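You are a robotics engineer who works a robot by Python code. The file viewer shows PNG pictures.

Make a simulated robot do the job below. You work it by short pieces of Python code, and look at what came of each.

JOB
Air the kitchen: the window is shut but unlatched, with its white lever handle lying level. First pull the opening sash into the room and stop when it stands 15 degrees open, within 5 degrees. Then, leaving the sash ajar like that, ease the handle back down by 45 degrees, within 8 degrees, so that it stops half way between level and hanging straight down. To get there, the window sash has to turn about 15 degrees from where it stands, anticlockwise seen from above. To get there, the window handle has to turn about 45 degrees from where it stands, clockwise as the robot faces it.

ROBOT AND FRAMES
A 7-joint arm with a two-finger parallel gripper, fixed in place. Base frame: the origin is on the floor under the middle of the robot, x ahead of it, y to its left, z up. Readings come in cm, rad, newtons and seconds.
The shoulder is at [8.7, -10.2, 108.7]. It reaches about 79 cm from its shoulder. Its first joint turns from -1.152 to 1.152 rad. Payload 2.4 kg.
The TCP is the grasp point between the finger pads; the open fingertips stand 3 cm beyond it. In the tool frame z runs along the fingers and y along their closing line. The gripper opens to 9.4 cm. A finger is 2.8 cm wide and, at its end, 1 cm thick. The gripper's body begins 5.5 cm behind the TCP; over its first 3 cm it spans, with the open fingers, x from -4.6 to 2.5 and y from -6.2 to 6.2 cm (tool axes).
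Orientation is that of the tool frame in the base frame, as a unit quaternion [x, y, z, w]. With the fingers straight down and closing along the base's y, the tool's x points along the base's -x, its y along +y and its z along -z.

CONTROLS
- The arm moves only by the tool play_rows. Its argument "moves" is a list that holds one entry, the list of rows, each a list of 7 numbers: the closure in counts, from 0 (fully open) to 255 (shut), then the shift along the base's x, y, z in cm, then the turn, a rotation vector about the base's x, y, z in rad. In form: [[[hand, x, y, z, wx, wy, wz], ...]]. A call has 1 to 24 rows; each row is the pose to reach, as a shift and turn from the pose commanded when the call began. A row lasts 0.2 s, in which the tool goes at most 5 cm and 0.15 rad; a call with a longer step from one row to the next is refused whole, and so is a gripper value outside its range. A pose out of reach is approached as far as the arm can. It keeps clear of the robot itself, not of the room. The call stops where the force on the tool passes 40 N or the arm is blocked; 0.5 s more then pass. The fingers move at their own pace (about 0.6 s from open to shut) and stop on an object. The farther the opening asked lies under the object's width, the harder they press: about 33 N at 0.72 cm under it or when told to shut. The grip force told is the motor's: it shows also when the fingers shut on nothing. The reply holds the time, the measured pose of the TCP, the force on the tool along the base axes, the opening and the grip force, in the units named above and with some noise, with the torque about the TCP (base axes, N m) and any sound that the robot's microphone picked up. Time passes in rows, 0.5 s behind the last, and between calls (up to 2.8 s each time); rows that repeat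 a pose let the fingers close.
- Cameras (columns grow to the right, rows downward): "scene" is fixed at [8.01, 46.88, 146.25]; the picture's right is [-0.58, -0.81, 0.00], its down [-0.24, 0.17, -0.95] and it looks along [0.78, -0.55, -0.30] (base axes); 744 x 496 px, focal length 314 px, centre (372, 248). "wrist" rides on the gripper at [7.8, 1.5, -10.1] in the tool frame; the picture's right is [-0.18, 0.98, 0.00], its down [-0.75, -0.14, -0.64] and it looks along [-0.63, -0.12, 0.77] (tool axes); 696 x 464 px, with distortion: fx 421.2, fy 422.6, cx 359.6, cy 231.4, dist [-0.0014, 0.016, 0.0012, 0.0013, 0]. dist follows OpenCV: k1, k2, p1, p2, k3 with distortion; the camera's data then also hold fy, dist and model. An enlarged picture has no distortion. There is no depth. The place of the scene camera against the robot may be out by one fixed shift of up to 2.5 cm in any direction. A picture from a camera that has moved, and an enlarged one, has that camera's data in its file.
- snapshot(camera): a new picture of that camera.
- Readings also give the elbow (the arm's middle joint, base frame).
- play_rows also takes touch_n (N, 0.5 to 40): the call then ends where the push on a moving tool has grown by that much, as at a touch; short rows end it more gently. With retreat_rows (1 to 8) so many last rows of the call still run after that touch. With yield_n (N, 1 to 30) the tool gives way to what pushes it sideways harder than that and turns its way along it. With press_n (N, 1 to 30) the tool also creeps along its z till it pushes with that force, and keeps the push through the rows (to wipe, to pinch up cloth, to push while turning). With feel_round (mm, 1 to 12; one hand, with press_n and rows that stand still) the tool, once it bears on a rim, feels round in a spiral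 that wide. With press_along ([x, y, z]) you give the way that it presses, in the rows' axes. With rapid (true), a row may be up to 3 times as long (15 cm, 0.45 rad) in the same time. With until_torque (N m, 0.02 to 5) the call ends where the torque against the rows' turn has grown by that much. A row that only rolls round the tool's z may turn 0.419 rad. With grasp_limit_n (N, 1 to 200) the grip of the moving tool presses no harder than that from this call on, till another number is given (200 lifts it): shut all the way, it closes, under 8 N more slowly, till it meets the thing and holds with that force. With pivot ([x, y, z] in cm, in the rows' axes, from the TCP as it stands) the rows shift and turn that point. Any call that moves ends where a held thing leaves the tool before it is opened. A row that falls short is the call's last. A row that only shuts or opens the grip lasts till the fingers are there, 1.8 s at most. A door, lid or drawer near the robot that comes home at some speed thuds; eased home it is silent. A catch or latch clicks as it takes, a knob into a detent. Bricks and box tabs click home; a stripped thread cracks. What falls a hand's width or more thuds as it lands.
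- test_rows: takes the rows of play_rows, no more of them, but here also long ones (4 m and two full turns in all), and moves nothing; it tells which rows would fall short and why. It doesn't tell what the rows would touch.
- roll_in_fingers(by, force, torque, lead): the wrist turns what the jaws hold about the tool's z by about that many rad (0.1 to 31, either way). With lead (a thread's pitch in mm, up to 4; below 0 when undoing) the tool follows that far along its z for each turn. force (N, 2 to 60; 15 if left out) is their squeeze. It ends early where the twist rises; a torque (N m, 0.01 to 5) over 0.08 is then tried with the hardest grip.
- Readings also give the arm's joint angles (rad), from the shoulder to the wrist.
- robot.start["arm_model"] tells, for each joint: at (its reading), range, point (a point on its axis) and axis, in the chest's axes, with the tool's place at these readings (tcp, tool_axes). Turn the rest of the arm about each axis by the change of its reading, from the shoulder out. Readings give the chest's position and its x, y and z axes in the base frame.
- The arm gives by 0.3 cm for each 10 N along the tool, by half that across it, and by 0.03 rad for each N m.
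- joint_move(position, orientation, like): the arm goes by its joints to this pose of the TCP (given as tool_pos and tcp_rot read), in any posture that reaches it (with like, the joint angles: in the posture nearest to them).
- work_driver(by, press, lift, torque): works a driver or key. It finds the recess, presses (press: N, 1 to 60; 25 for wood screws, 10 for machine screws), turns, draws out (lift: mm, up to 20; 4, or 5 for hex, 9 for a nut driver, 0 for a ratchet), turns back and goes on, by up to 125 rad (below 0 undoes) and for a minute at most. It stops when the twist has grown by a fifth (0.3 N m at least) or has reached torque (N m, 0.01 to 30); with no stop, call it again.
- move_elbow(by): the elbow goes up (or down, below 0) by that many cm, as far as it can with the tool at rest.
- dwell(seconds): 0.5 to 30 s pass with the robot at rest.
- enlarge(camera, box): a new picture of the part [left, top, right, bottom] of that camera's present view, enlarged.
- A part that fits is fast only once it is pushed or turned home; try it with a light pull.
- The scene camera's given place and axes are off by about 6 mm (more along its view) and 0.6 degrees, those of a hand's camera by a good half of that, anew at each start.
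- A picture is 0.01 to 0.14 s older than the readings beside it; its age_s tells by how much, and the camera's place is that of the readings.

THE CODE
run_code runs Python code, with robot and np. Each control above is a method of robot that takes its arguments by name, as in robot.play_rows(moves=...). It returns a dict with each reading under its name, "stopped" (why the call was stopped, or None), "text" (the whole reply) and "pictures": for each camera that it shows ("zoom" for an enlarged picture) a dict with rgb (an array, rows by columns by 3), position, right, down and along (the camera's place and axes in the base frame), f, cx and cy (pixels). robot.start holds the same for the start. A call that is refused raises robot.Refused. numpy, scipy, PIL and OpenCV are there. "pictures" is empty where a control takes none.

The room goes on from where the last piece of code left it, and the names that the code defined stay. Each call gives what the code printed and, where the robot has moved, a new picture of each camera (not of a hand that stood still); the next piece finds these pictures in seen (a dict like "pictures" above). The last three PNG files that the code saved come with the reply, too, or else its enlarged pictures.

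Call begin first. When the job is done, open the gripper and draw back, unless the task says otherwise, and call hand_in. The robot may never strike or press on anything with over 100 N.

Request:
begin()

```text
The code runs in /workdir/runs/start0.
time_s: 0.0
tool_pos: [32.01, -11.72, 128.37]
tcp_rot: [0.0, 1.0, 0.0, -0.001]
wrist_force: [-0.2, -0.1, -0.6]
torque: [-0.02, -0.02, -0.03]
width: 9.41
grasp_force: 0.0
joint angles: [0.86, -0.791, -0.182, 1.581, 0.0, 1.742, -0.07]
elbow: [6.25, -10.33, 141.09]
chest position: [0.01, -0.06, 112.05]
chest axes: [[1.0, 0.0, 0.0], [0.0, 1.0, 0.0], [0.0, 0.0, 1.0]]
at 0 s; pictures: scene, wrist
```

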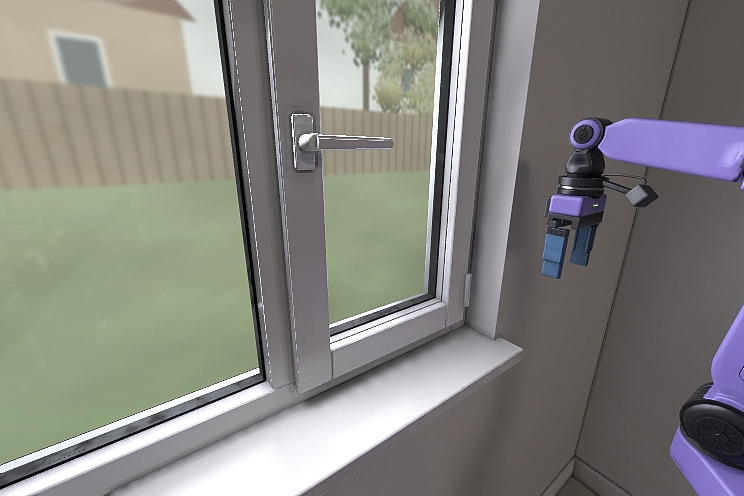

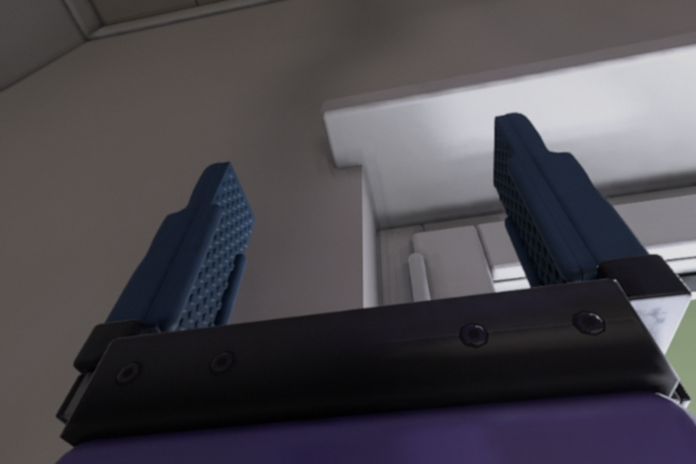

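```python
import pprint
for k,v in robot.start.items():
    if k!='pictures': print(k, v)
for c,p in robot.start['pictures'].items():
    print(c, {k:v for k,v in p.items() if k!='rgb'})
r=robot.enlarge(camera='scene', box=[270,90,420,190])
r=robot.enlarge(camera='scene', box=[400,230,550,380])
r=robot.enlarge(camera='scene', box=[230,300,380,420])
```

```text
stopped None
text time_s: 0.0
tool_pos: [32.01, -11.72, 128.37]
tcp_rot: [0.0, 1.0, 0.0, -0.001]
wrist_force: [-0.2, -0.1, -0.6]
torque: [-0.02, -0.02, -0.03]
width: 9.41
grasp_force: 0.0
joint angles: [0.86, -0.791, -0.182, 1.581, 0.0, 1.742, -0.07]
elbow: [6.25, -10.33, 141.09]
chest position: [0.01, -0.06, 112.05]
chest axes: [[1.0, 0.0, 0.0], [0.0, 1.0, 0.0], [0.0, 0.0, 1.0]]
time_s 0.0
tool_pos [32.01, -11.72, 128.37]
tcp_rot [0.0, 1.0, 0.0, -0.001]
wrist_force [-0.2, -0.1, -0.6]
torque [-0.02, -0.02, -0.03]
width 9.41
grasp_force 0.0
joint angles [0.86, -0.791, -0.182, 1.581, 0.0, 1.742, -0.07]
elbow [6.25, -10.33, 141.09]
chest position [0.01, -0.06, 112.05]
chest axes [[1.0, 0.0, 0.0], [0.0, 1.0, 0.0], [0.0, 0.0, 1.0]]
arm_model {'at': [0.86045, -0.79133, -0.18151, 1.58162, 0.0, 1.74149, -0.06929], 'range': [[-1.11701, 1.11701], [-2.25147, 2.25147], [-1.46608, 2.05949], [0.03491, 2.56563], [-2.86234, 2.86234], [-2.00713, 2.00713], [-3.00197, 3.00197]], 'point': [[0.0, 0.0, -11.3], [8.74, -10.16, -3.3], [8.74, -10.16, 0.0], [6.09, -9.98, 29.12], [14.1, -10.53, 33.19], [32.07, -11.78, 36.3], [32.07, -11.78, 30.0]], 'axis': [[0.0, 0.0, -1.0], [0.0, 0.0, -1.0], [0.0692, 0.9976, 0.0], [0.0692, 0.9976, 0.0], [0.9831, -0.0682, 0.1699], [0.0692, 0.9976, -0.0001], [0.0, 0.0, -1.0]], 'slides': [False, False, False, False, False, False, False], 'tcp': [32.07, -11.78, 16.5], 'tool_axes': [[-1.0, 0.0, 0.0], [0.0, 1.0,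 0.0], [0.0, 0.0, -1.0]]}
scene {'position': array([  8.01,  46.88, 146.25]), 'right': array([-0.5797, -0.8149,  0.    ]), 'down': array([-0.2448,  0.1742, -0.9538]), 'along': array([ 0.7772, -0.5529, -0.3005]), 'f': 313.8, 'cx': 372.0, 'cy': 248.0, 'age_s': 0.094}
wrist {'position': array([ 24.3 , -10.4 , 138.77]), 'right': array([ 0.183 ,  0.9831, -0.0013]), 'down': array([ 0.7532, -0.1394,  0.6429]), 'along': array([ 0.6318, -0.1186, -0.766 ]), 'f': 421.2, 'cx': 359.6, 'cy': 231.4, 'fy': 422.6, 'dist': array([-0.0014,  0.016 ,  0.0012,  0.0013,  0.    ]), 'model': 'radial', 'age_s': 0.076}
at 0 s; pictures: 002_zoom.png, 003_zoom.png, 004_zoom.png
```

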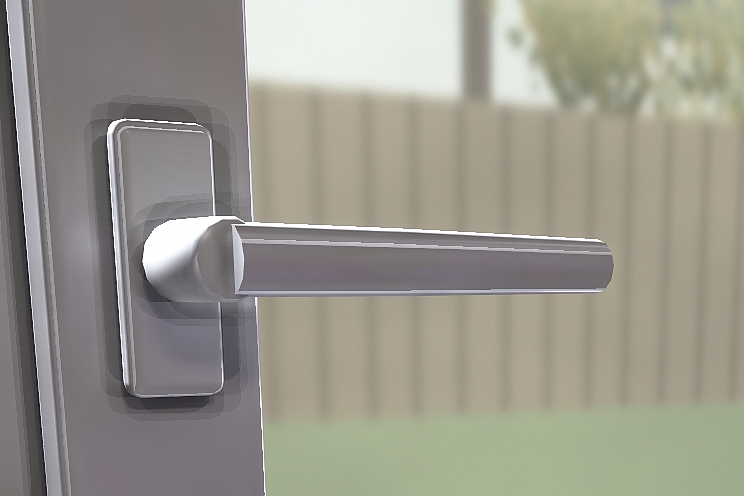

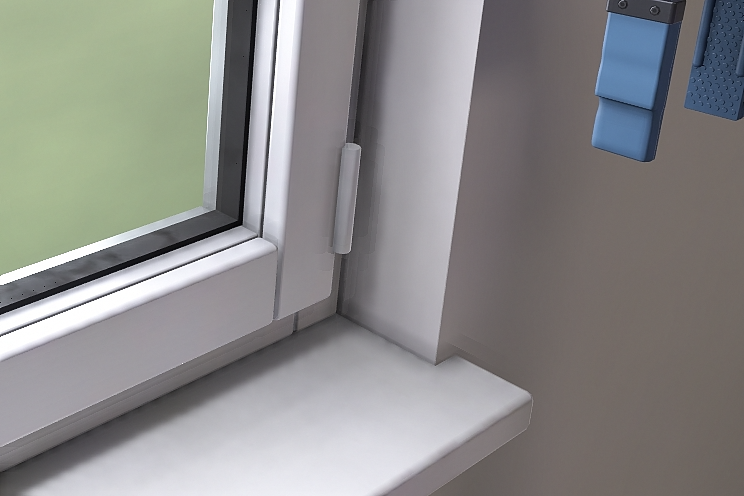

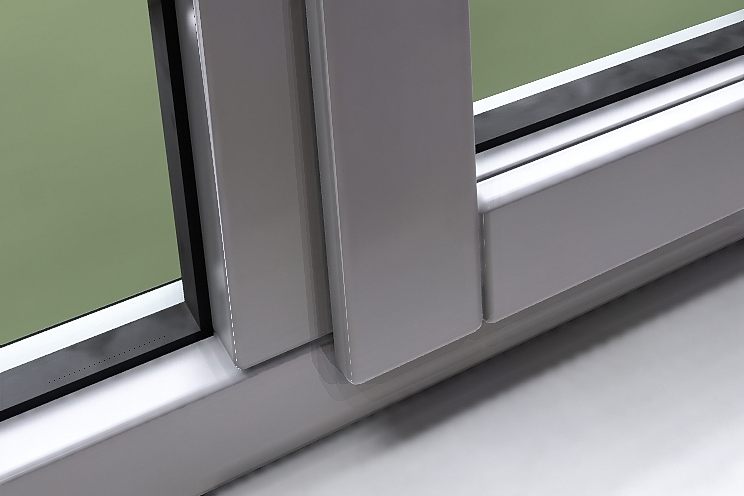

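```python
import cv2
from scipy.spatial.transform import Rotation as R
from PIL import Image
def ray(p,u,v):
    if 'dist' in p and p.get('dist') is not None:
        K=np.array([[p['f'],0,p['cx']],[0,p.get('fy',p['f']),p['cy']],[0,0,1]])
        x,y=cv2.undistortPoints(np.array([[[u,v]]],float),K,np.array(p['dist'],float))[0,0]
    else:
        x=(u-p['cx'])/p['f']; y=(v-p['cy'])/p.get('fy',p['f'])
    d=x*np.array(p['right'])+y*np.array(p['down'])+np.array(p['along'])
    return np.array(p['position'],float), d/np.linalg.norm(d)
def tri(*rays):
    A=np.zeros((3,3));b=np.zeros(3)
    for o,d in rays:
        M=np.eye(3)-np.outer(d,d);A+=M;b+=M@o
    X=np.linalg.solve(A,b)
    return X,[round(float(np.linalg.norm(np.cross(X-o,d))),2) for o,d in rays]
def proj(p,X):
    d=np.array(X,float)-p['position']
    x=d@p['right']/(d@p['along']);y=d@p['down']/(d@p['along'])
    if 'dist' in p:
        k1,k2,p1,p2,k3=p['dist'];r2=x*x+y*y;s=1+k1*r2+k2*r2*r2+k3*r2**3
        x,y=x*s+2*p1*x*y+p2*(r2+2*x*x),y*s+p1*(r2+2*y*y)+2*p2*x*y
    return np.array([p['cx']+p['f']*x,p['cy']+p.get('fy',p['f'])*y])
def plane(r,ax,val):
    o,d=r; return o+d*(val-o[ax])/d[ax]
np.set_printoptions(precision=3,suppress=True)
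S0=robot.start['pictures']['scene'];W0=robot.start['pictures']['wrist']
print('hinge bottom',tri(ray(S0,400+342/4.96,230+252/4.96),ray(W0,415,255)))
print('sill corner',tri(ray(S0,400+532/4.96+15.5,349),ray(W0,323,112)))
print('sill corner',tri(ray(S0,523,349),ray(W0,323,112)))
print('reveal corner',tri(ray(S0,495,339),ray(W0,362,165)))
print('reveal inner corner',tri(ray(S0,466,324),ray(W0,378,231)))
r=robot.enlarge(camera='wrist', box=[300,80,540,320]);print({k:v for k,v in r['pictures']['zoom'].items() if k!='rgb'})
r=robot.enlarge(camera='scene', box=[400,230,550,380]);print({k:v for k,v in r['pictures']['zoom'].items() if k!='rgb'}, r['pictures']['zoom']['rgb'].shape)
```

```text
hinge bottom (array([ 48.038, -10.022, 116.305]), [1.67, 1.67])
sill corner (array([ 38.785, -16.724, 102.914]), [0.71, 0.71])
sill corner (array([ 38.748, -16.719, 102.953]), [0.73, 0.73])
reveal corner (array([ 44.284, -14.164, 103.665]), [0.73, 0.73])
reveal inner corner (array([ 52.439, -13.873, 103.875]), [0.73, 0.73])
{'position': array([ 24.3 , -10.4 , 138.77]), 'right': array([ 0.183,  0.983, -0.001]), 'down': array([ 0.753, -0.139,  0.643]), 'along': array([ 0.632, -0.119, -0.766]), 'f': 808.8, 'cx': 232.4, 'cy': 290.1, 'age_s': 0.076}
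{'position': array([  8.01,  46.88, 146.25]), 'right': array([-0.58 , -0.815,  0.   ]), 'down': array([-0.245,  0.174, -0.954]), 'along': array([ 0.777, -0.553, -0.3  ]), 'f': 1037.7, 'cx': 31.4, 'cy': 59.5, 'age_s': 0.094} (496, 744, 3)
at 0 s; pictures: 005_zoom.png, 006_zoom.png
```

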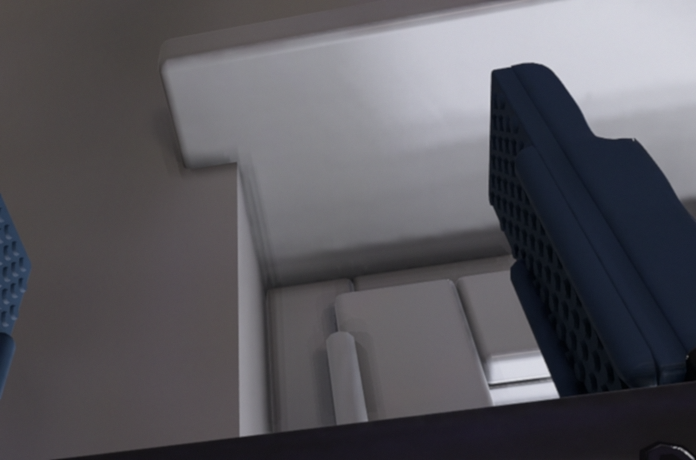

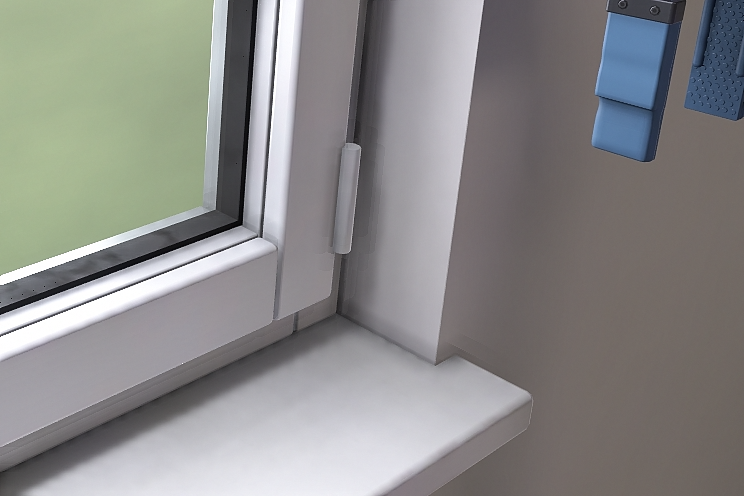

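```python
ZS=r['pictures']['zoom']
ZW=robot.enlarge(camera='wrist', box=[300,80,540,320])['pictures']['zoom']
print('hinge bottom',tri(ray(ZS,342,252),ray(ZW,340,336)))
print('sash corner',tri(ray(ZS,331,296),ray(ZW,337,295)))
print('stile/rail',tri(ray(ZS,275,319),ray(ZW,455,280)))
print('reveal',tri(ray(ZS,437,364),ray(ZW,238,163)))
print('reveal in',tri(ray(ZS,338,313),ray(ZW,267,289)))
for z in [106,107]:
  print([plane(ray(S0,*uv),2,z) for uv in [(301,393),(331,380),(446,326),(463,319)]])
for x in [49,50,51]:
  print(x,[plane(ray(S0,*uv),0,x) for uv in [(301,393),(304,142)]],[plane(ray(S0,*uv),0,x-5) for uv in [(318,142),(393,143)]])
```

```text
hinge bottom (array([ 50.208, -10.293, 110.903]), [0.57, 0.57])
sash corner (array([ 50.782, -10.156, 107.172]), [0.67, 0.67])
stile/rail (array([ 50.871,  -4.288, 107.247]), [0.62, 0.62])
reveal (array([ 44.388, -14.149, 103.38 ]), [0.8, 0.8])
reveal in (array([ 52.833, -13.954, 103.423]), [0.7, 0.7])
[array([ 51.193,  31.24 , 106.   ]), array([ 51.028,  25.476, 106.   ]), array([ 51.409,  -5.663, 106.   ]), array([ 51.175, -11.573, 106.   ])]
[array([ 50.12 ,  31.628, 107.   ]), array([ 49.959,  26.008, 107.   ]), array([ 50.331,  -4.358, 107.   ]), array([ 50.103, -10.121, 107.   ])]
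49 [array([ 49.   ,  32.034, 108.044]), array([ 49.   ,  28.781, 147.152])] [array([ 44.   ,  29.197, 147.063]), array([ 44.   ,  17.673, 147.068])]
50 [array([ 50.   ,  31.672, 107.112]), array([ 50.   ,  28.339, 147.174])] [array([ 45.   ,  28.705, 147.086]), array([ 45.   ,  16.861, 147.091])]
51 [array([ 51.  ,  31.31, 106.18]), array([ 51.   ,  27.898, 147.196])] [array([ 46.   ,  28.214, 147.109]), array([ 46.   ,  16.049, 147.114])]
at 0 s; pictures: 007_zoom.png
```

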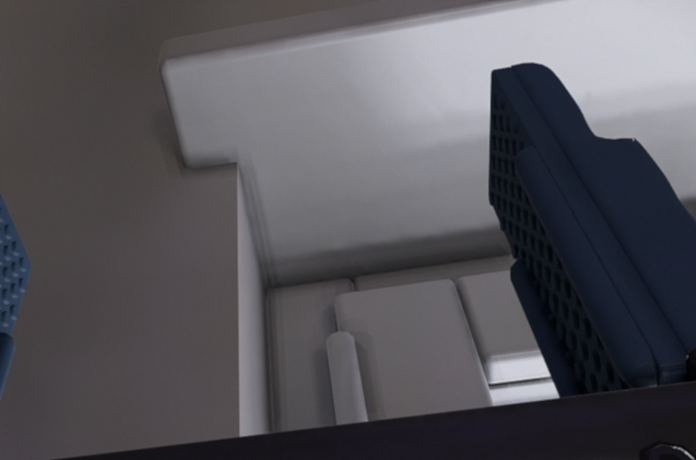

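```python
AM=robot.start['arm_model']
def fk(q):
    pts=[np.array(p,float) for p in AM['point']];axs=[np.array(a,float) for a in AM['axis']]
    tcp=np.array(AM['tcp'],float);T=np.array(AM['tool_axes'],float).T
    for i in range(7):
        Rm=R.from_rotvec(axs[i]/np.linalg.norm(axs[i])*(q[i]-AM['at'][i])).as_matrix();o=pts[i].copy()
        for j in range(i+1,7):
            pts[j]=o+Rm@(pts[j]-o);axs[j]=Rm@axs[j]
        tcp=o+Rm@(tcp-o);T=Rm@T
    off=np.array([0.01,-0.06,112.05])
    return np.array(pts)+off,tcp+off,T
cur_p=np.array(robot.start['tool_pos']);cur_R=R.from_quat(robot.start['tcp_rot'])
RA=R.from_matrix(np.array([[0,1,0],[0,0,1],[1,0,0]]).T)
RB=R.from_matrix(np.array([[0,-1,0],[0,0,-1],[1,0,0]]).T)
def row(h,p,Rt,p0=None,R0=None):
    p0=cur_p if p0 is None else p0;R0=cur_R if R0 is None else R0
    return [h,*map(float,np.array(p)-p0),*map(float,(Rt*R0.inv()).as_rotvec())]
for n,Rt in [('A',RA),('B',RB)]:
    Rz=R.from_rotvec([0,0,np.radians(15)])
    rows=[row(0,[34,22,147],Rt),row(0,[45,22,147],Rt),row(0,[37,19.5,147],Rz*Rt),row(0,[37,21,143],Rz*R.from_rotvec([np.pi/4,0,0])*Rt),row(0,[29,19,143],Rz*R.from_rotvec([np.pi/4,0,0])*Rt)]
    try:
        t=robot.test_rows(moves=[rows]);print(n,t)
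    except Exception as e: print(n,e)
```

```text
A {'stopped': None, 'text': 'every row is in reach', 'every row is in reach': '', 'pictures': {}}
B {'stopped': None, 'text': 'every row is in reach', 'every row is in reach': '', 'pictures': {}}
at 0 s; pictures: scene, wrist
```

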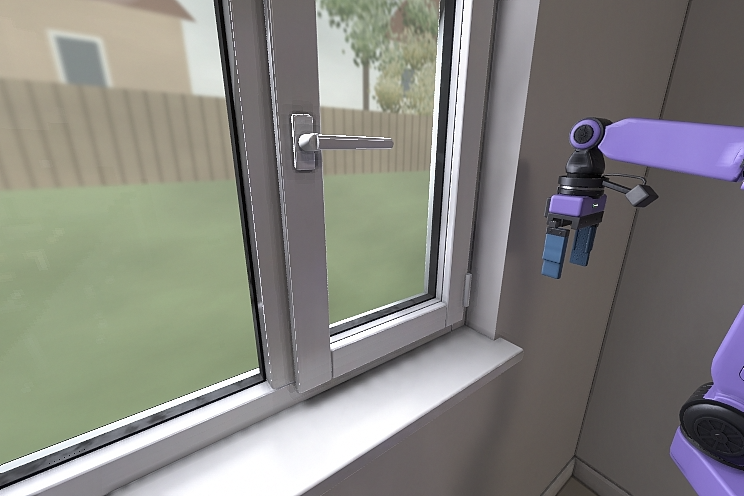

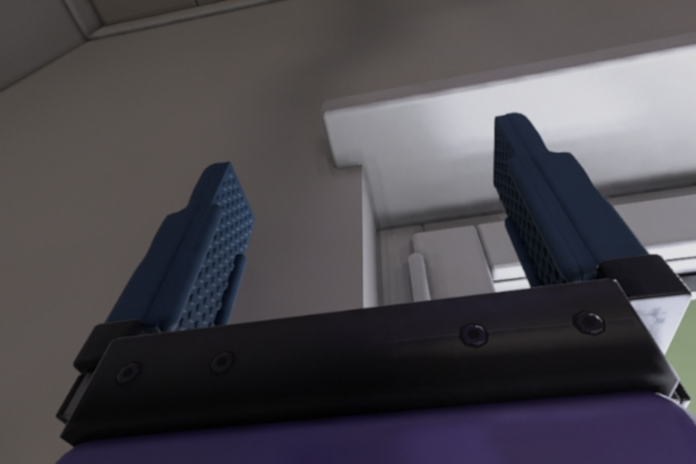

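```python
from scipy.spatial.transform import Slerp
last=robot.start
def show(r):
    print({k:r.get(k) for k in ['stopped','time_s','tool_pos','tcp_rot','wrist_force','torque','width','grasp_force','joint angles','elbow']})
    extra=[l for l in r['text'].split('\n') if l.split(':')[0] not in ['time_s','tool_pos','tcp_rot','wrist_force','torque','width','grasp_force','joint angles','elbow','chest position','chest axes']]
    if extra: print(extra)
def sync(r):
    global cur_p,cur_R
    cur_p=np.array(r['tool_pos'],float);cur_R=R.from_quat(r['tcp_rot'])
def path(p,Rt,h,step=3.0,astep=0.1):
    p=np.array(p,float);dv=(Rt*cur_R.inv()).as_rotvec()
    n=int(max(1,np.ceil(np.linalg.norm(p-cur_p)/step),np.ceil(np.linalg.norm(dv)/astep)))
    return [(h,cur_p+(p-cur_p)*i/n,R.from_rotvec(dv*i/n)*cur_R) for i in range(1,n+1)]
def play(wps,**kw):
    global cur_p,cur_R,last
    for i in range(0,len(wps),24):
        ch=wps[i:i+24]
        r=robot.play_rows(moves=[[row(*w) for w in ch]],**kw);last=r
        if r['stopped']:
            sync(r);break
        cur_p=np.array(ch[-1][1],float);cur_R=ch[-1][2]
    show(r);return r
def goto(p,Rt,h,step=3.0,astep=0.1,**kw):
    return play(path(p,Rt,h,step,astep),**kw)
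wps=path([31,20,147],RB,0)
print(len(wps),robot.test_rows(moves=[[row(*w) for w in wps[:24]]])['text'])
r=play(wps)
```

```text
21 every row is in reach
{'stopped': None, 'time_s': 4.7, 'tool_pos': [31.01, 19.96, 147.18], 'tcp_rot': [0.501, -0.5, 0.499, -0.5], 'wrist_force': [0.0, 0.9, -0.7], 'torque': [-0.03, 0.06, -0.01], 'width': 9.41, 'grasp_force': 0.0, 'joint angles': [-0.199, -1.48, -0.387, 1.785, -1.587, 1.677, -0.175], 'elbow': [14.5, -5.97, 139.79]}
["joints allow a turn about the tool's z of: [3.142, -2.793]"]
at 5 s; pictures: scene, wrist
```

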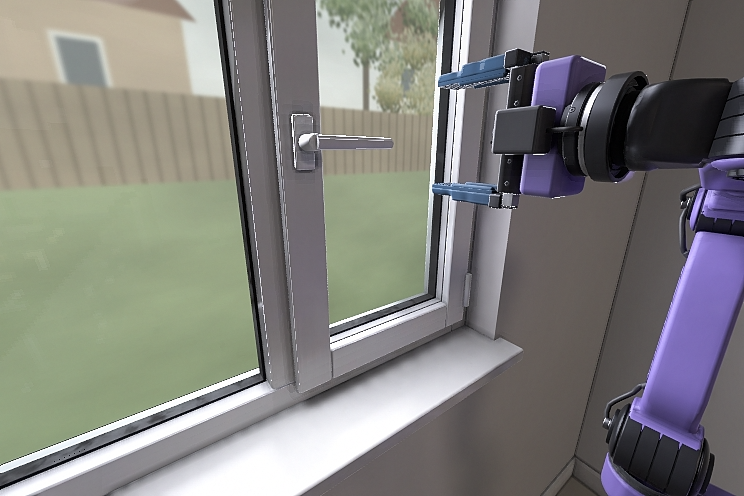

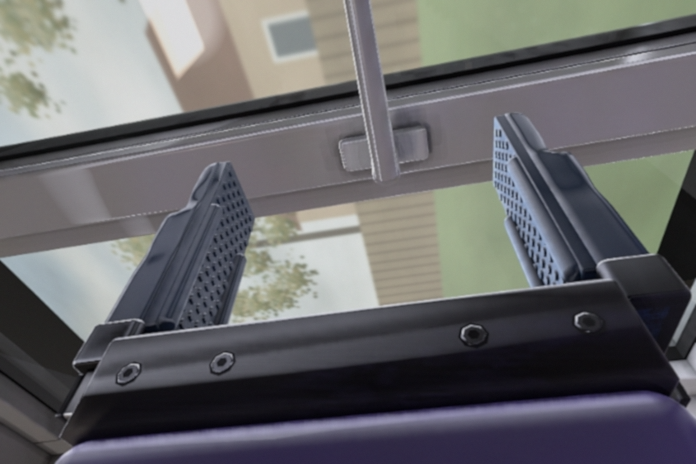

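```python
W1=seen['wrist'];S1=seen['scene']
ZW1=robot.enlarge(camera='wrist', box=[240,0,540,200])['pictures']['zoom']
ZS1=robot.enlarge(camera='scene', box=[275,100,404,186])['pictures']['zoom']
for z in (ZW1,ZS1): print({k:v for k,v in z.items() if k!='rgb'})
```

```text
{'position': array([ 20.81,  12.14, 145.8 ]), 'right': array([-0.   ,  0.182, -0.983]), 'down': array([-0.642,  0.754,  0.14 ]), 'along': array([0.767, 0.631, 0.117]), 'f': 970.3, 'cx': 278.5, 'cy': 531.7, 'age_s': 0.092}
{'position': array([  8.01,  46.88, 146.25]), 'right': array([-0.58 , -0.815,  0.   ]), 'down': array([-0.245,  0.174, -0.954]), 'along': array([ 0.777, -0.553, -0.3  ]), 'f': 1809.9, 'cx': 559.4, 'cy': 853.6, 'age_s': 0.077}
at 5 s; pictures: 014_zoom.png, 015_zoom.png
```

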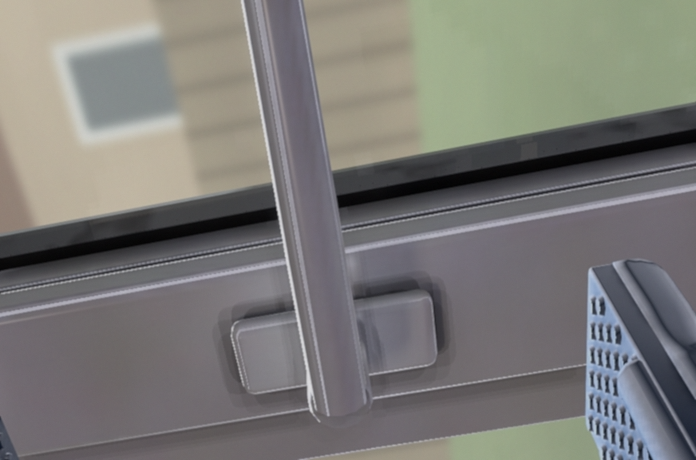

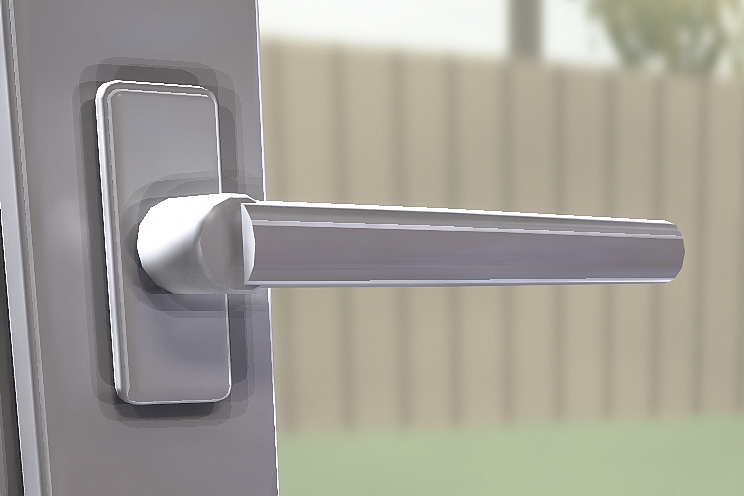

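```python
for a,b in [((232,322),(217,88)),((245,395),(105,82)),((432,290),(231,402)),((438,366),(125,405)),((341,413),(254,243))]:
    print(tri(ray(ZW1,*a),ray(ZS1,*b)))
r=goto([33,12,143],RB,0)
W2=r['pictures']['wrist']
ZW2=robot.enlarge(camera='wrist', box=[130,20,520,280])['pictures']['zoom']
```

```text
(array([ 49.928,  26.911, 150.355]), [0.25, 0.25])
(array([ 49.828,  29.691, 150.405]), [0.17, 0.17])
(array([ 49.911,  26.962, 143.483]), [0.01, 0.01])
(array([ 49.808,  29.747, 143.519]), [0.01, 0.01])
(array([ 45.591,  28.275, 146.977]), [0.11, 0.11])
{'stopped': None, 'time_s': 5.9, 'tool_pos': [33.12, 12.02, 143.12], 'tcp_rot': [-0.5, 0.5, -0.5, 0.501], 'wrist_force': [0.2, 0.5, 0.1], 'torque': [0.03, 0.0, -0.02], 'width': 9.41, 'grasp_force': 0.0, 'joint angles': [-0.003, -1.578, -0.609, 2.066, -1.574, 1.583, -0.113], 'elbow': [13.71, -14.68, 137.58]}
["joints allow a turn about the tool's z of: [3.142, -2.967]"]
Traceback (most recent call last):
  File "code7", line 4, in <module>
    W2=r['pictures']['wrist']
       ~~~~~~~~~~~~~^^^^^^^^^
KeyError: 'wrist'
at 6 s; pictures: scene, wrist
```

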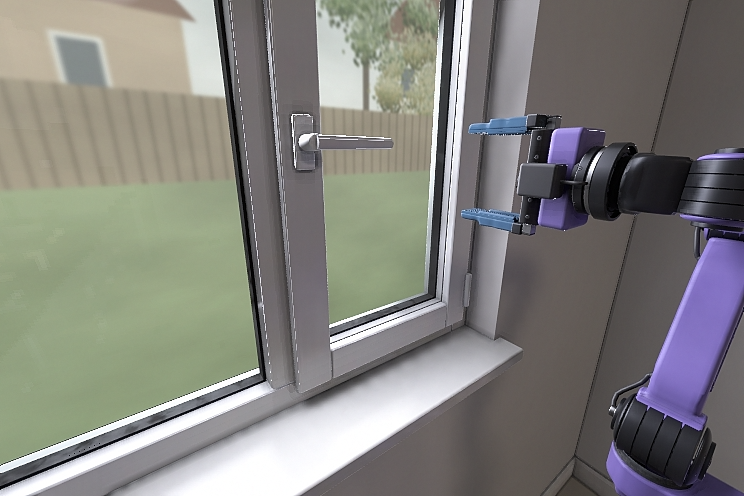

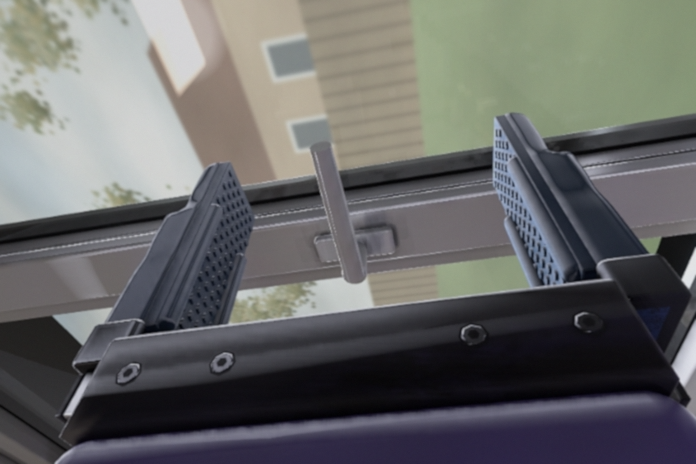

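```python
W2=seen['wrist']
ZW2=robot.enlarge(camera='wrist', box=[240,130,480,290])['pictures']['zoom']
print({k:v for k,v in ZW2.items() if k!='rgb'})
```

```text
{'position': array([ 22.85,   4.02, 141.75]), 'right': array([ 0.002,  0.185, -0.983]), 'down': array([-0.642,  0.754,  0.14 ]), 'along': array([0.767, 0.631, 0.12 ]), 'f': 1213.2, 'cx': 347.2, 'cy': 291.5, 'age_s': 0.087}
at 6 s; pictures: 018_zoom.png
```

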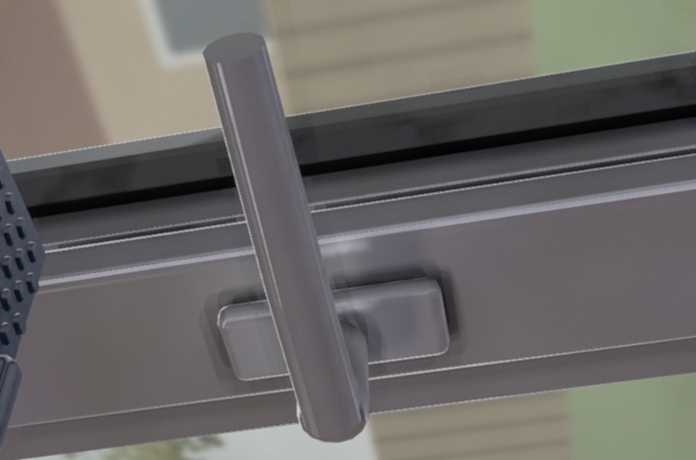

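```python
for a,b,c in [((232,322),(217,88),(217,307)),((245,395),(105,82),(235,381)),((432,290),(231,402),(440,277)),((438,366),(125,405),(449,353))]:
    print(tri(ray(ZW1,*a),ray(ZS1,*b),ray(ZW2,*c)), tri(ray(ZW1,*a),ray(ZW2,*c)))
print('tip front',tri(ray(ZS1,685,251),ray(ZW2,236,61)))
print('tip centre',tri(ray(ZS1,672,251),ray(ZW2,234,47)))
print('root front',tri(ray(ZS1,254,243),ray(ZW1,341,413),ray(ZW2,336,440)))
for uv in [(203,52),(266,41),(234,33),(236,61)]:
    print(plane(ray(ZW2,*uv),1,15.8))
for uv in [(245,203),(247,286),(202,243),(137,243)]:
    print(plane(ray(ZS1,*uv),1,28.3),plane(ray(ZS1,*uv),1,29.4))
```

```text
(array([ 50.345,  26.822, 150.285]), [0.3, 0.38, 0.32]) (array([ 52.058,  27.956, 150.47 ]), [0.06, 0.06])
(array([ 50.126,  29.642, 150.357]), [0.21, 0.25, 0.23]) (array([ 51.4  ,  30.616, 150.517]), [0.04, 0.04])
(array([ 50.304,  26.857, 143.408]), [0.28, 0.09, 0.25]) (array([ 52.076,  28.041, 143.359]), [0.04, 0.04])
(array([ 50.108,  29.68 , 143.479]), [0.22, 0.05, 0.19]) (array([ 51.427,  30.697, 143.456]), [0.06, 0.06])
tip front (array([ 45.778,  16.147, 146.77 ]), [0.27, 0.27])
tip centre (array([ 46.343,  16.109, 146.812]), [0.24, 0.24])
root front (array([ 45.793,  28.243, 146.876]), [0.22, 0.14, 0.24])
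[ 45.723  15.8   147.119]
[ 45.737  15.8   145.755]
[ 46.344  15.8   146.492]
[ 45.089  15.8   146.354]
[ 45.875  28.3   147.911] [ 43.633  29.4   147.812]
[ 45.977  28.3   146.195] [ 43.729  29.4   146.198]
[ 48.169  28.3   147.127] [ 45.792  29.4   147.075]
[ 51.875  28.3   147.188] [ 49.278  29.4   147.133]
at 6 s; pictures: none, as the robot has not moved
```

```python
r=goto([40.5,21.5,146.7],RB,0,step=2.0)
W3=robot.snapshot(camera='wrist')['pictures']['wrist']
ZW3=robot.enlarge(camera='wrist', box=[210,0,540,220])['pictures']['zoom']
ZS3=robot.enlarge(camera='scene', box=[280,60,505,210])['pictures']['zoom']
print({k:v for k,v in ZW3.items() if k!='rgb'})
```

```text
{'stopped': None, 'time_s': 7.9, 'tool_pos': [40.56, 21.45, 146.8], 'tcp_rot': [-0.5, 0.501, -0.5, 0.499], 'wrist_force': [0.7, -0.3, -0.2], 'torque': [-0.02, 0.01, -0.02], 'width': 9.41, 'grasp_force': 0.0, 'joint angles': [0.026, -1.271, -0.206, 1.658, -1.529, 1.25, -0.126], 'elbow': [12.04, -3.28, 141.09]}
["joints allow a turn about the tool's z of: [3.142, -2.793]"]
{'position': array([ 30.32,  13.63, 145.5 ]), 'right': array([-0.   ,  0.184, -0.983]), 'down': array([-0.641,  0.755,  0.141]), 'along': array([0.768, 0.63 , 0.117]), 'f': 882.2, 'cx': 316.3, 'cy': 483.4, 'age_s': 0.09}
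at 8 s; pictures: scene, wrist, 021_zoom.png, 022_zoom.png
```

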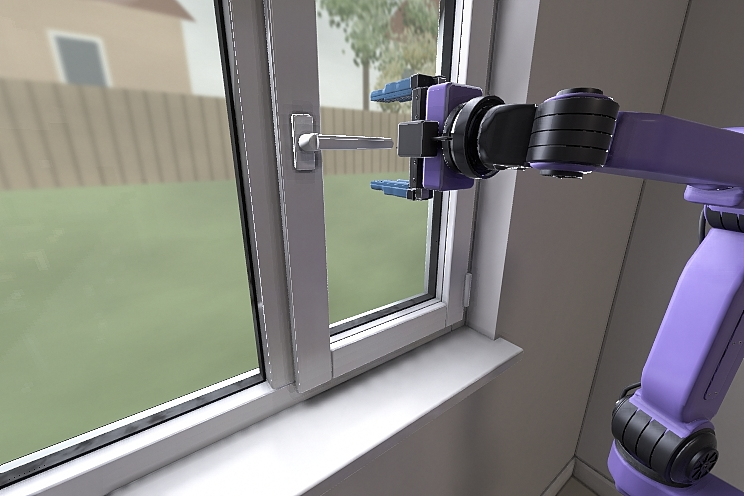

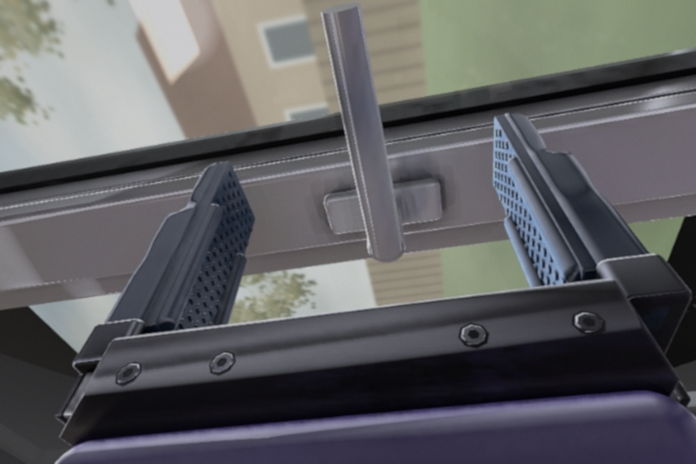

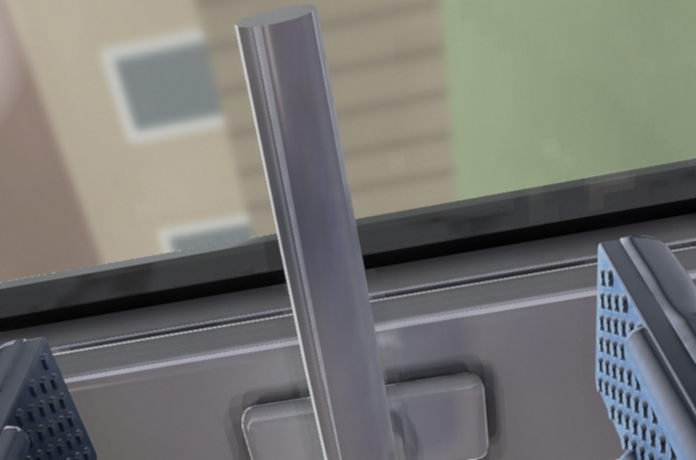

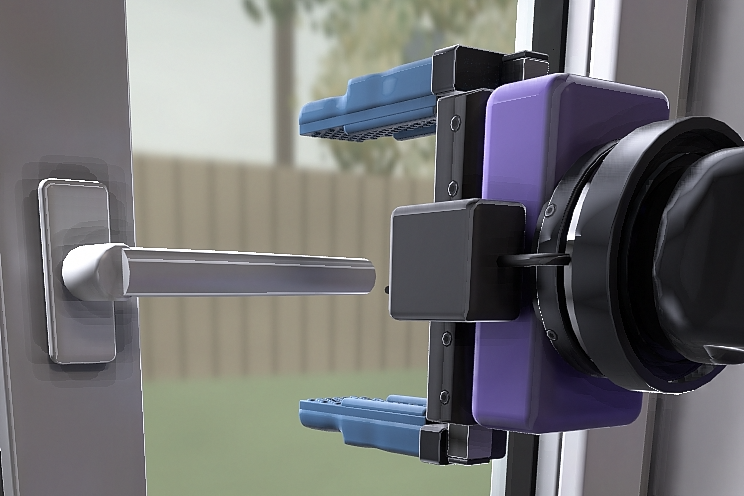

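```python
print('tip centre',tri(ray(ZS1,672,251),ray(ZW2,234,47),ray(ZW3,276,16)), tri(ray(ZW2,234,47),ray(ZW3,276,16)),tri(ray(ZS1,672,251),ray(ZW3,276,16)))
print('plate',tri(ray(ZW1,232,322),ray(ZW2,217,307),ray(ZW3,241,407)),tri(ray(ZW1,432,290),ray(ZW2,440,277),ray(ZW3,484,371)))
print('plate',tri(ray(ZS1,217,88),ray(ZW3,241,407)),tri(ray(ZS1,231,402),ray(ZW3,484,371)))
tp=np.array(last['tool_pos'])
for dz in (4.7,-4.7):
    for dy in (1.0,-1.0):
        print(dz,dy,proj(ZS3,tp+[3,dy,dz]),proj(W3,tp+[3,dy,dz]))
```

```text
tip centre (array([ 46.173,  16.398, 146.787]), [0.3, 0.39, 0.4]) (array([ 48.505,  17.256, 146.977]), [0.04, 0.04]) (array([ 45.584,  16.68 , 146.868]), [0.16, 0.16])
plate (array([ 52.   ,  27.974, 150.465]), [0.06, 0.09, 0.09]) (array([ 51.918,  27.989, 143.335]), [0.01, 0.1, 0.1])
plate (array([ 50.134,  26.839, 150.343]), [0.29, 0.29]) (array([ 50.097,  26.873, 143.462]), [0.0, 0.0])
4.7 1.0 [285.829 150.429] [249.871 206.24 ]
4.7 -1.0 [327.919 154.353] [230.626 162.169]
-4.7 1.0 [287.054 401.348] [496.003 167.784]
-4.7 -1.0 [326.378 398.638] [497.228 116.733]
at 8 s; pictures: none, as the robot has not moved
```

```python
r=goto([39,19,152],RB,0,step=2.0)
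ZW4=robot.enlarge(camera='wrist', box=[260,20,650,280])['pictures']['zoom']
r=goto([39,19,142],RB,0,step=2.0)
ZW5=robot.enlarge(camera='wrist', box=[110,40,500,300])['pictures']['zoom']
```

```text
{'stopped': None, 'time_s': 9.2, 'tool_pos': [39.07, 18.89, 152.06], 'tcp_rot': [0.501, -0.501, 0.499, -0.499], 'wrist_force': [0.2, 0.8, 0.1], 'torque': [0.02, 0.01, 0.05], 'width': 9.41, 'grasp_force': 0.0, 'joint angles': [-0.007, -1.262, -0.255, 1.494, -1.468, 1.288, -0.347], 'elbow': [11.81, -4.61, 140.97]}
["joints allow a turn about the tool's z of: [3.316, -2.618]"]
{'stopped': None, 'time_s': 10.7, 'tool_pos': [39.07, 19.11, 142.12], 'tcp_rot': [-0.499, 0.501, -0.5, 0.5], 'wrist_force': [-0.2, 0.3, 0.1], 'torque': [-0.02, 0.0, -0.02], 'width': 9.41, 'grasp_force': 0.1, 'joint angles': [0.028, -1.304, -0.325, 1.93, -1.581, 1.278, 0.037], 'elbow': [11.37, -6.73, 140.4]}
["joints allow a turn about the tool's z of: [2.967, -2.967]"]
at 11 s; pictures: scene, wrist, 025_zoom.png, 027_zoom.png
```

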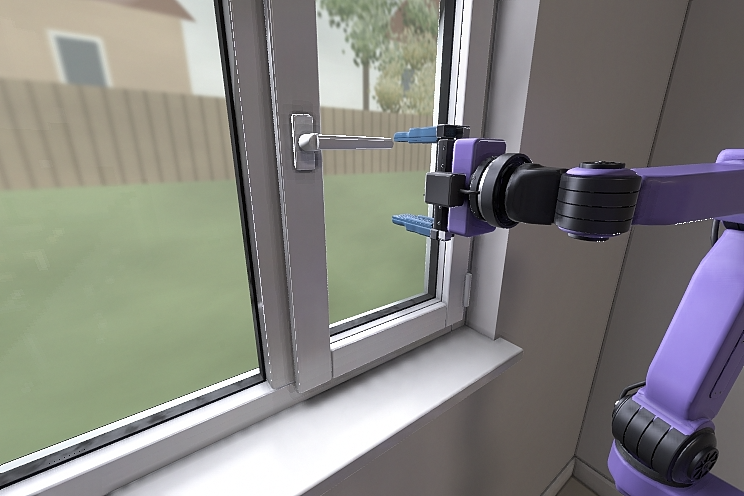

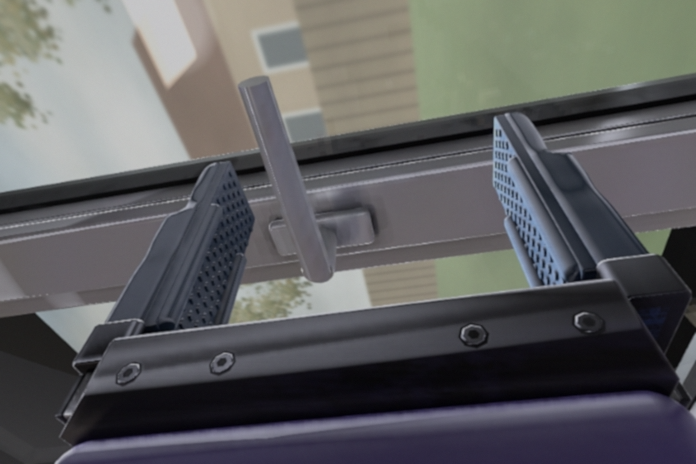

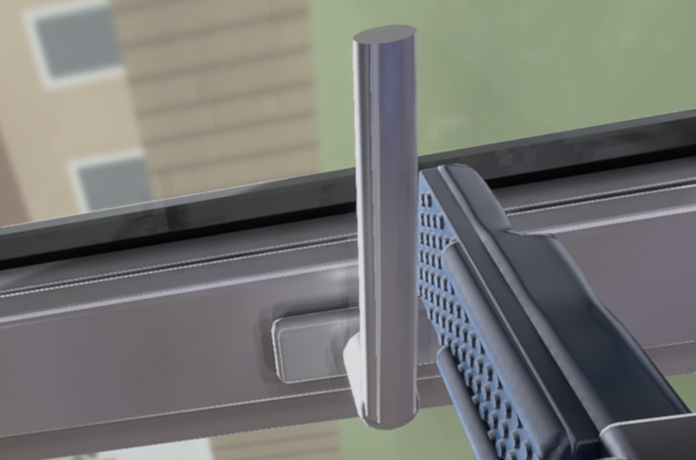

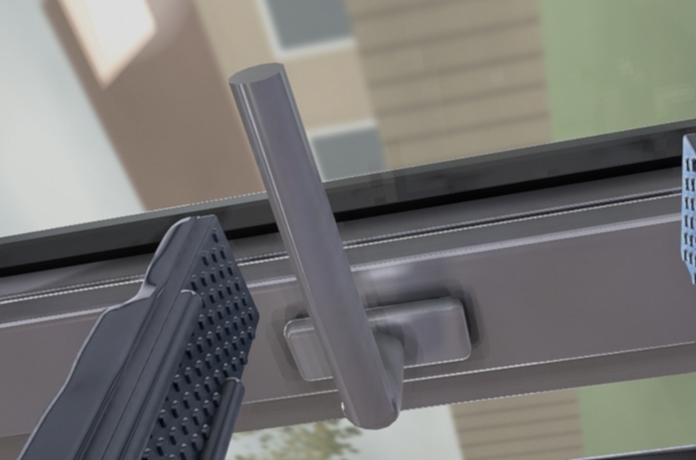

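```python
print('tip 45',tri(ray(ZW4,385,34),ray(ZW5,257,73)))
print('tip all',tri(ray(ZW4,385,34),ray(ZW5,257,73),ray(ZW2,234,47),ray(ZW3,276,16)))
print('plate up-right',tri(ray(ZW4,273,319),ray(ZW5,283,322)),tri(ray(ZW4,273,319),ray(ZW5,283,322),ray(ZW1,232,322),ray(ZW2,217,307),ray(ZW3,241,407)))
print('plate up-left',tri(ray(ZW4,281,384),ray(ZW5,302,381)),tri(ray(ZW4,281,384),ray(ZW5,302,381),ray(ZW1,245,395),ray(ZW2,235,381)))
print('plate lo-left',tri(ray(ZW5,471,359),ray(ZW1,438,366),ray(ZW2,449,353)))
print('root front',tri(ray(ZW4,390,428),ray(ZW5,375,428),ray(ZW1,341,413),ray(ZW2,336,440)))
```

```text
tip 45 (array([ 47.624,  17.024, 146.66 ]), [0.04, 0.04])
tip all (array([ 47.781,  17.038, 146.776]), [0.14, 0.1, 0.19, 0.13])
plate up-right (array([ 51.152,  27.43 , 150.074]), [0.06, 0.06]) (array([ 51.334,  27.548, 150.235]), [0.17, 0.11, 0.09, 0.2, 0.11])
plate up-left (array([ 50.677,  30.161, 150.106]), [0.03, 0.03]) (array([ 50.777,  30.196, 150.253]), [0.15, 0.13, 0.14, 0.19])
plate lo-left (array([ 51.366,  30.729, 143.415]), [0.15, 0.03, 0.13])
root front (array([ 46.82 ,  29.255, 146.804]), [0.07, 0.25, 0.19, 0.1])
at 11 s; pictures: none, as the robot has not moved
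```

```python
r=goto([40.5,21.5,146.65],RB,0,step=2.0)
r=goto([47.3,21.5,146.65],RB,60,step=0.8,touch_n=5)
ZS=robot.enlarge(camera='scene', box=[270,80,450,200])['pictures']['zoom']
```

```text
{'stopped': None, 'time_s': 11.8, 'tool_pos': [40.55, 21.41, 146.87], 'tcp_rot': [-0.5, 0.501, -0.5, 0.499], 'wrist_force': [0.2, -0.5, -0.6], 'torque': [0.0, 0.0, -0.01], 'width': 9.41, 'grasp_force': 0.0, 'joint angles': [-0.01, -1.227, -0.222, 1.672, -1.525, 1.244, -0.129], 'elbow': [11.83, -3.53, 141.23]}
["joints allow a turn about the tool's z of: [3.142, -2.793]"]
{'stopped': None, 'time_s': 14.9, 'tool_pos': [47.27, 21.51, 146.85], 'tcp_rot': [-0.5, 0.501, -0.5, 0.499], 'wrist_force': [-1.2, -0.3, -0.1], 'torque': [0.03, 0.01, 0.01], 'width': 7.19, 'grasp_force': 0.0, 'joint angles': [0.08, -1.087, -0.084, 1.543, -1.497, 1.014, -0.133], 'elbow': [13.58, -1.0, 140.97]}
["joints allow a turn about the tool's z of: [3.142, -2.793]"]
at 15 s; pictures: scene, wrist, 031_zoom.png
```

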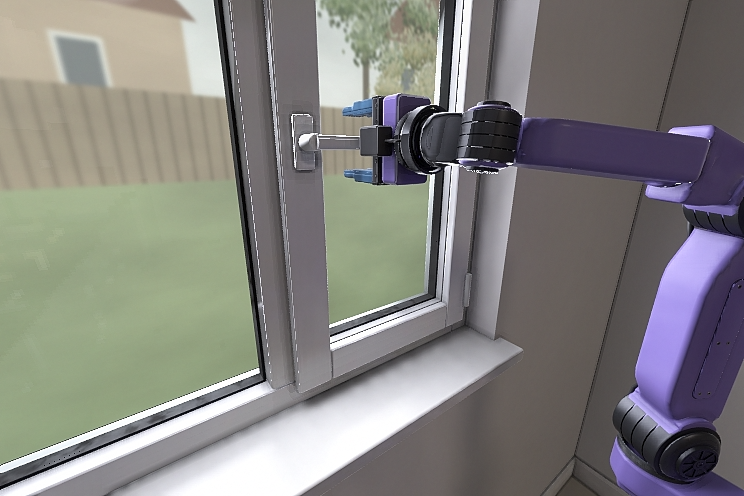

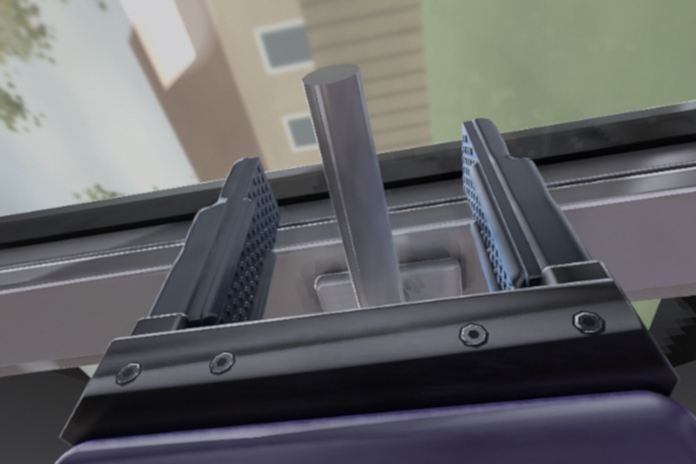

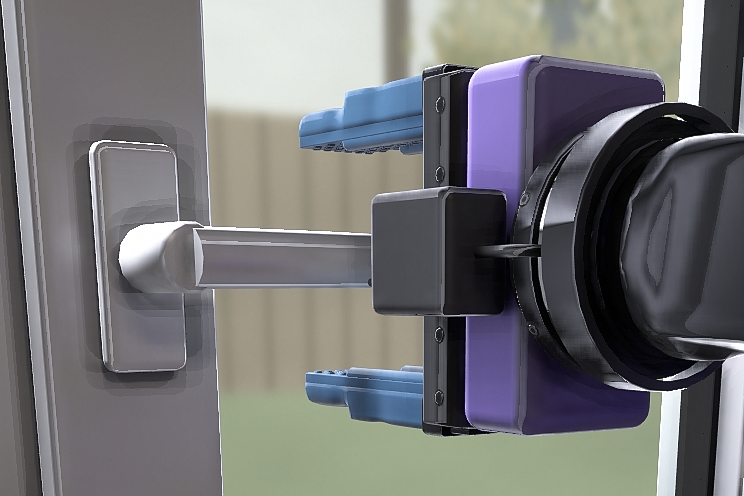

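```python
W6=seen['wrist']
print('tip all',tri(ray(W6,331,74),ray(ZW4,385,34),ray(ZW5,257,73),ray(ZW2,234,47),ray(ZW3,276,16)))
print('tip 2',tri(ray(W6,331,74),ray(ZW3,276,16)))
r=play([(150,cur_p,cur_R)]*2+[(190,cur_p,cur_R)]*3)
r=play([(255,cur_p,cur_R)]*6)
ZS=robot.enlarge(camera='scene', box=[270,80,450,200])['pictures']['zoom']
```

```text
tip all (array([ 47.783,  17.054, 146.768]), [0.06, 0.14, 0.08, 0.2, 0.13])
tip 2 (array([ 48.238,  17.24 , 146.856]), [0.06, 0.06])
{'stopped': None, 'time_s': 16.7, 'tool_pos': [47.26, 21.52, 146.86], 'tcp_rot': [-0.5, 0.501, -0.5, 0.499], 'wrist_force': [1.1, -0.8, -0.3], 'torque': [0.01, -0.02, 0.04], 'width': 2.4, 'grasp_force': 0.0, 'joint angles': [0.079, -1.087, -0.084, 1.543, -1.497, 1.014, -0.133], 'elbow': [13.58, -1.0, 140.97]}
['mean force: [-0.22, -0.06, -0.09]', "joints allow a turn about the tool's z of: [3.142, -2.793]"]
{'stopped': None, 'time_s': 18.5, 'tool_pos': [47.26, 21.52, 146.87], 'tcp_rot': [-0.5, 0.501, -0.5, 0.499], 'wrist_force': [0.9, -0.1, -0.2], 'torque': [0.01, -0.08, -0.01], 'width': 2.08, 'grasp_force': 33.0, 'joint angles': [0.079, -1.087, -0.084, 1.543, -1.497, 1.014, -0.133], 'elbow': [13.58, -1.0, 140.97]}
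['mean force: [-0.09, 0.07, 0.21]', "joints allow a turn about the tool's z of: [3.142, -2.793]"]
at 19 s; pictures: scene, wrist, 035_zoom.png
```

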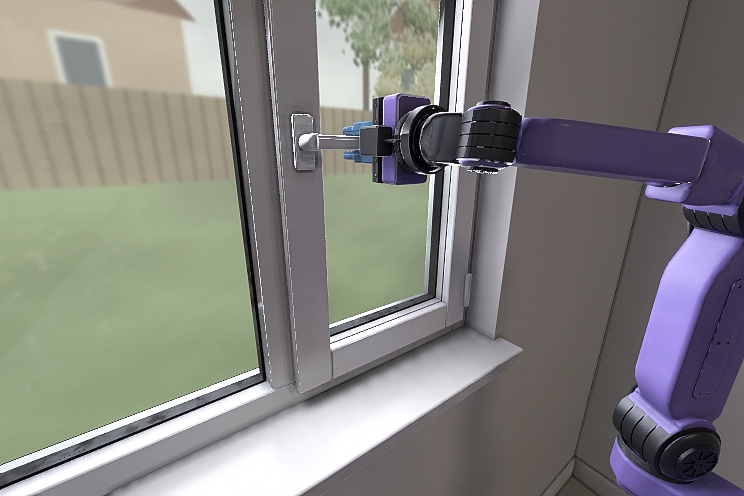

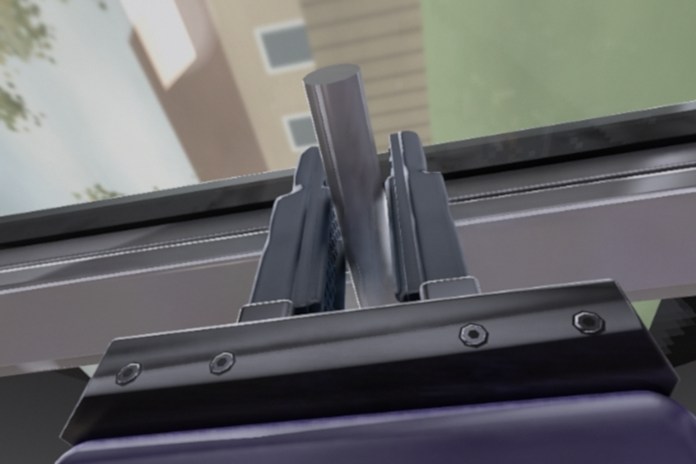

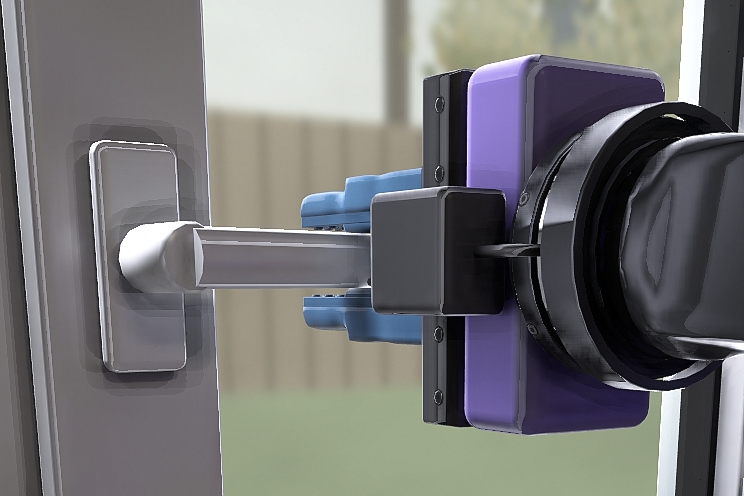

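```python
from scipy.optimize import least_squares
ZSg=ZS
# known points (wrist triangulation) against scene pixels; shared points with the first wrist view
known=[([51.33,27.55,150.23],ZS1,(217,88)),([51.1,30.45,150.25],ZS1,(105,82)),([51.3,27.55,143.4],ZS1,(231,402)),([51.1,30.45,143.4],ZS1,(125,405)),([47.8,17.05,146.77],ZS1,(672,251)),([46.95,29.2,146.8],ZS1,(254,243))]
ZSh=dict(S0,f=1037.7,cx=31.4,cy=59.5)
shared=[((342,252),(340,336)),((331,296),(337,295)),((275,319),(455,280)),((437,364),(238,163)),((338,313),(267,289))]
def corr(p,x):
    Q=R.from_rotvec(x[3:6]);return dict(p,position=np.array(p['position'])+x[:3],right=Q.apply(p['right']),down=Q.apply(p['down']),along=Q.apply(p['along']))
def res(x):
    o=[]
    for X,p,uv in known:
        a,d=ray(corr(p,x),*uv);o+=list(np.cross(np.array(X)-a,d)/0.2)
    for a,b in shared:
        o1,d1=ray(corr(ZSh,x),*a);o2,d2=ray(ZW,*b);n=np.cross(d1,d2);o.append((o1-o2)@n/np.linalg.norm(n)/0.5)
    return np.r_[o,x[:3]/1.5,x[3:]/0.008]
xs=least_squares(res,np.zeros(6)).x;print(xs)
for a,b in shared: print(tri(ray(corr(ZSh,xs),*a),ray(ZW,*b)))
H=tri(ray(corr(ZSh,xs),*shared[0][0]),ray(ZW,*shared[0][1]))[0];H[2]=0
P0=cur_p.copy();R0=cur_R
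def sash(deg):
    Q=R.from_rotvec([0,0,np.radians(deg)]);return H+Q.apply(P0-H),Q*R0
print(H,sash(15)[0])
r=play([(255,*sash(a)) for a in np.linspace(0.3,3,10)]+[(255,*sash(3))]*3,touch_n=30)
```

```text
[ 1.997  0.451 -0.157  0.001  0.001 -0.   ]
(array([ 51.961, -10.225, 109.979]), [0.06, 0.06])
(array([ 52.468, -10.071, 106.239]), [0.0, 0.0])
(array([ 52.417,  -3.978, 106.464]), [0.04, 0.04])
(array([ 45.862, -14.165, 102.449]), [0.0, 0.0])
(array([ 54.593, -14.024, 102.374]), [0.01, 0.01])
[ 51.961 -10.225   0.   ] [ 39.248  19.213 146.65 ]
{'stopped': None, 'time_s': 21.3, 'tool_pos': [45.79, 21.09, 146.93], 'tcp_rot': [0.513, -0.487, 0.487, -0.512], 'wrist_force': [0.9, 1.7, 0.1], 'torque': [0.02, -0.02, -0.02], 'width': 2.08, 'grasp_force': 32.8, 'joint angles': [0.086, -1.122, -0.148, 1.606, -1.492, 0.99, -0.138], 'elbow': [12.71, -2.46, 141.45]}
['mean force: [0.63, 1.06, -0.29]', "joints allow a turn about the tool's z of: [3.142, -2.793]"]
at 21 s; pictures: scene, wrist
```

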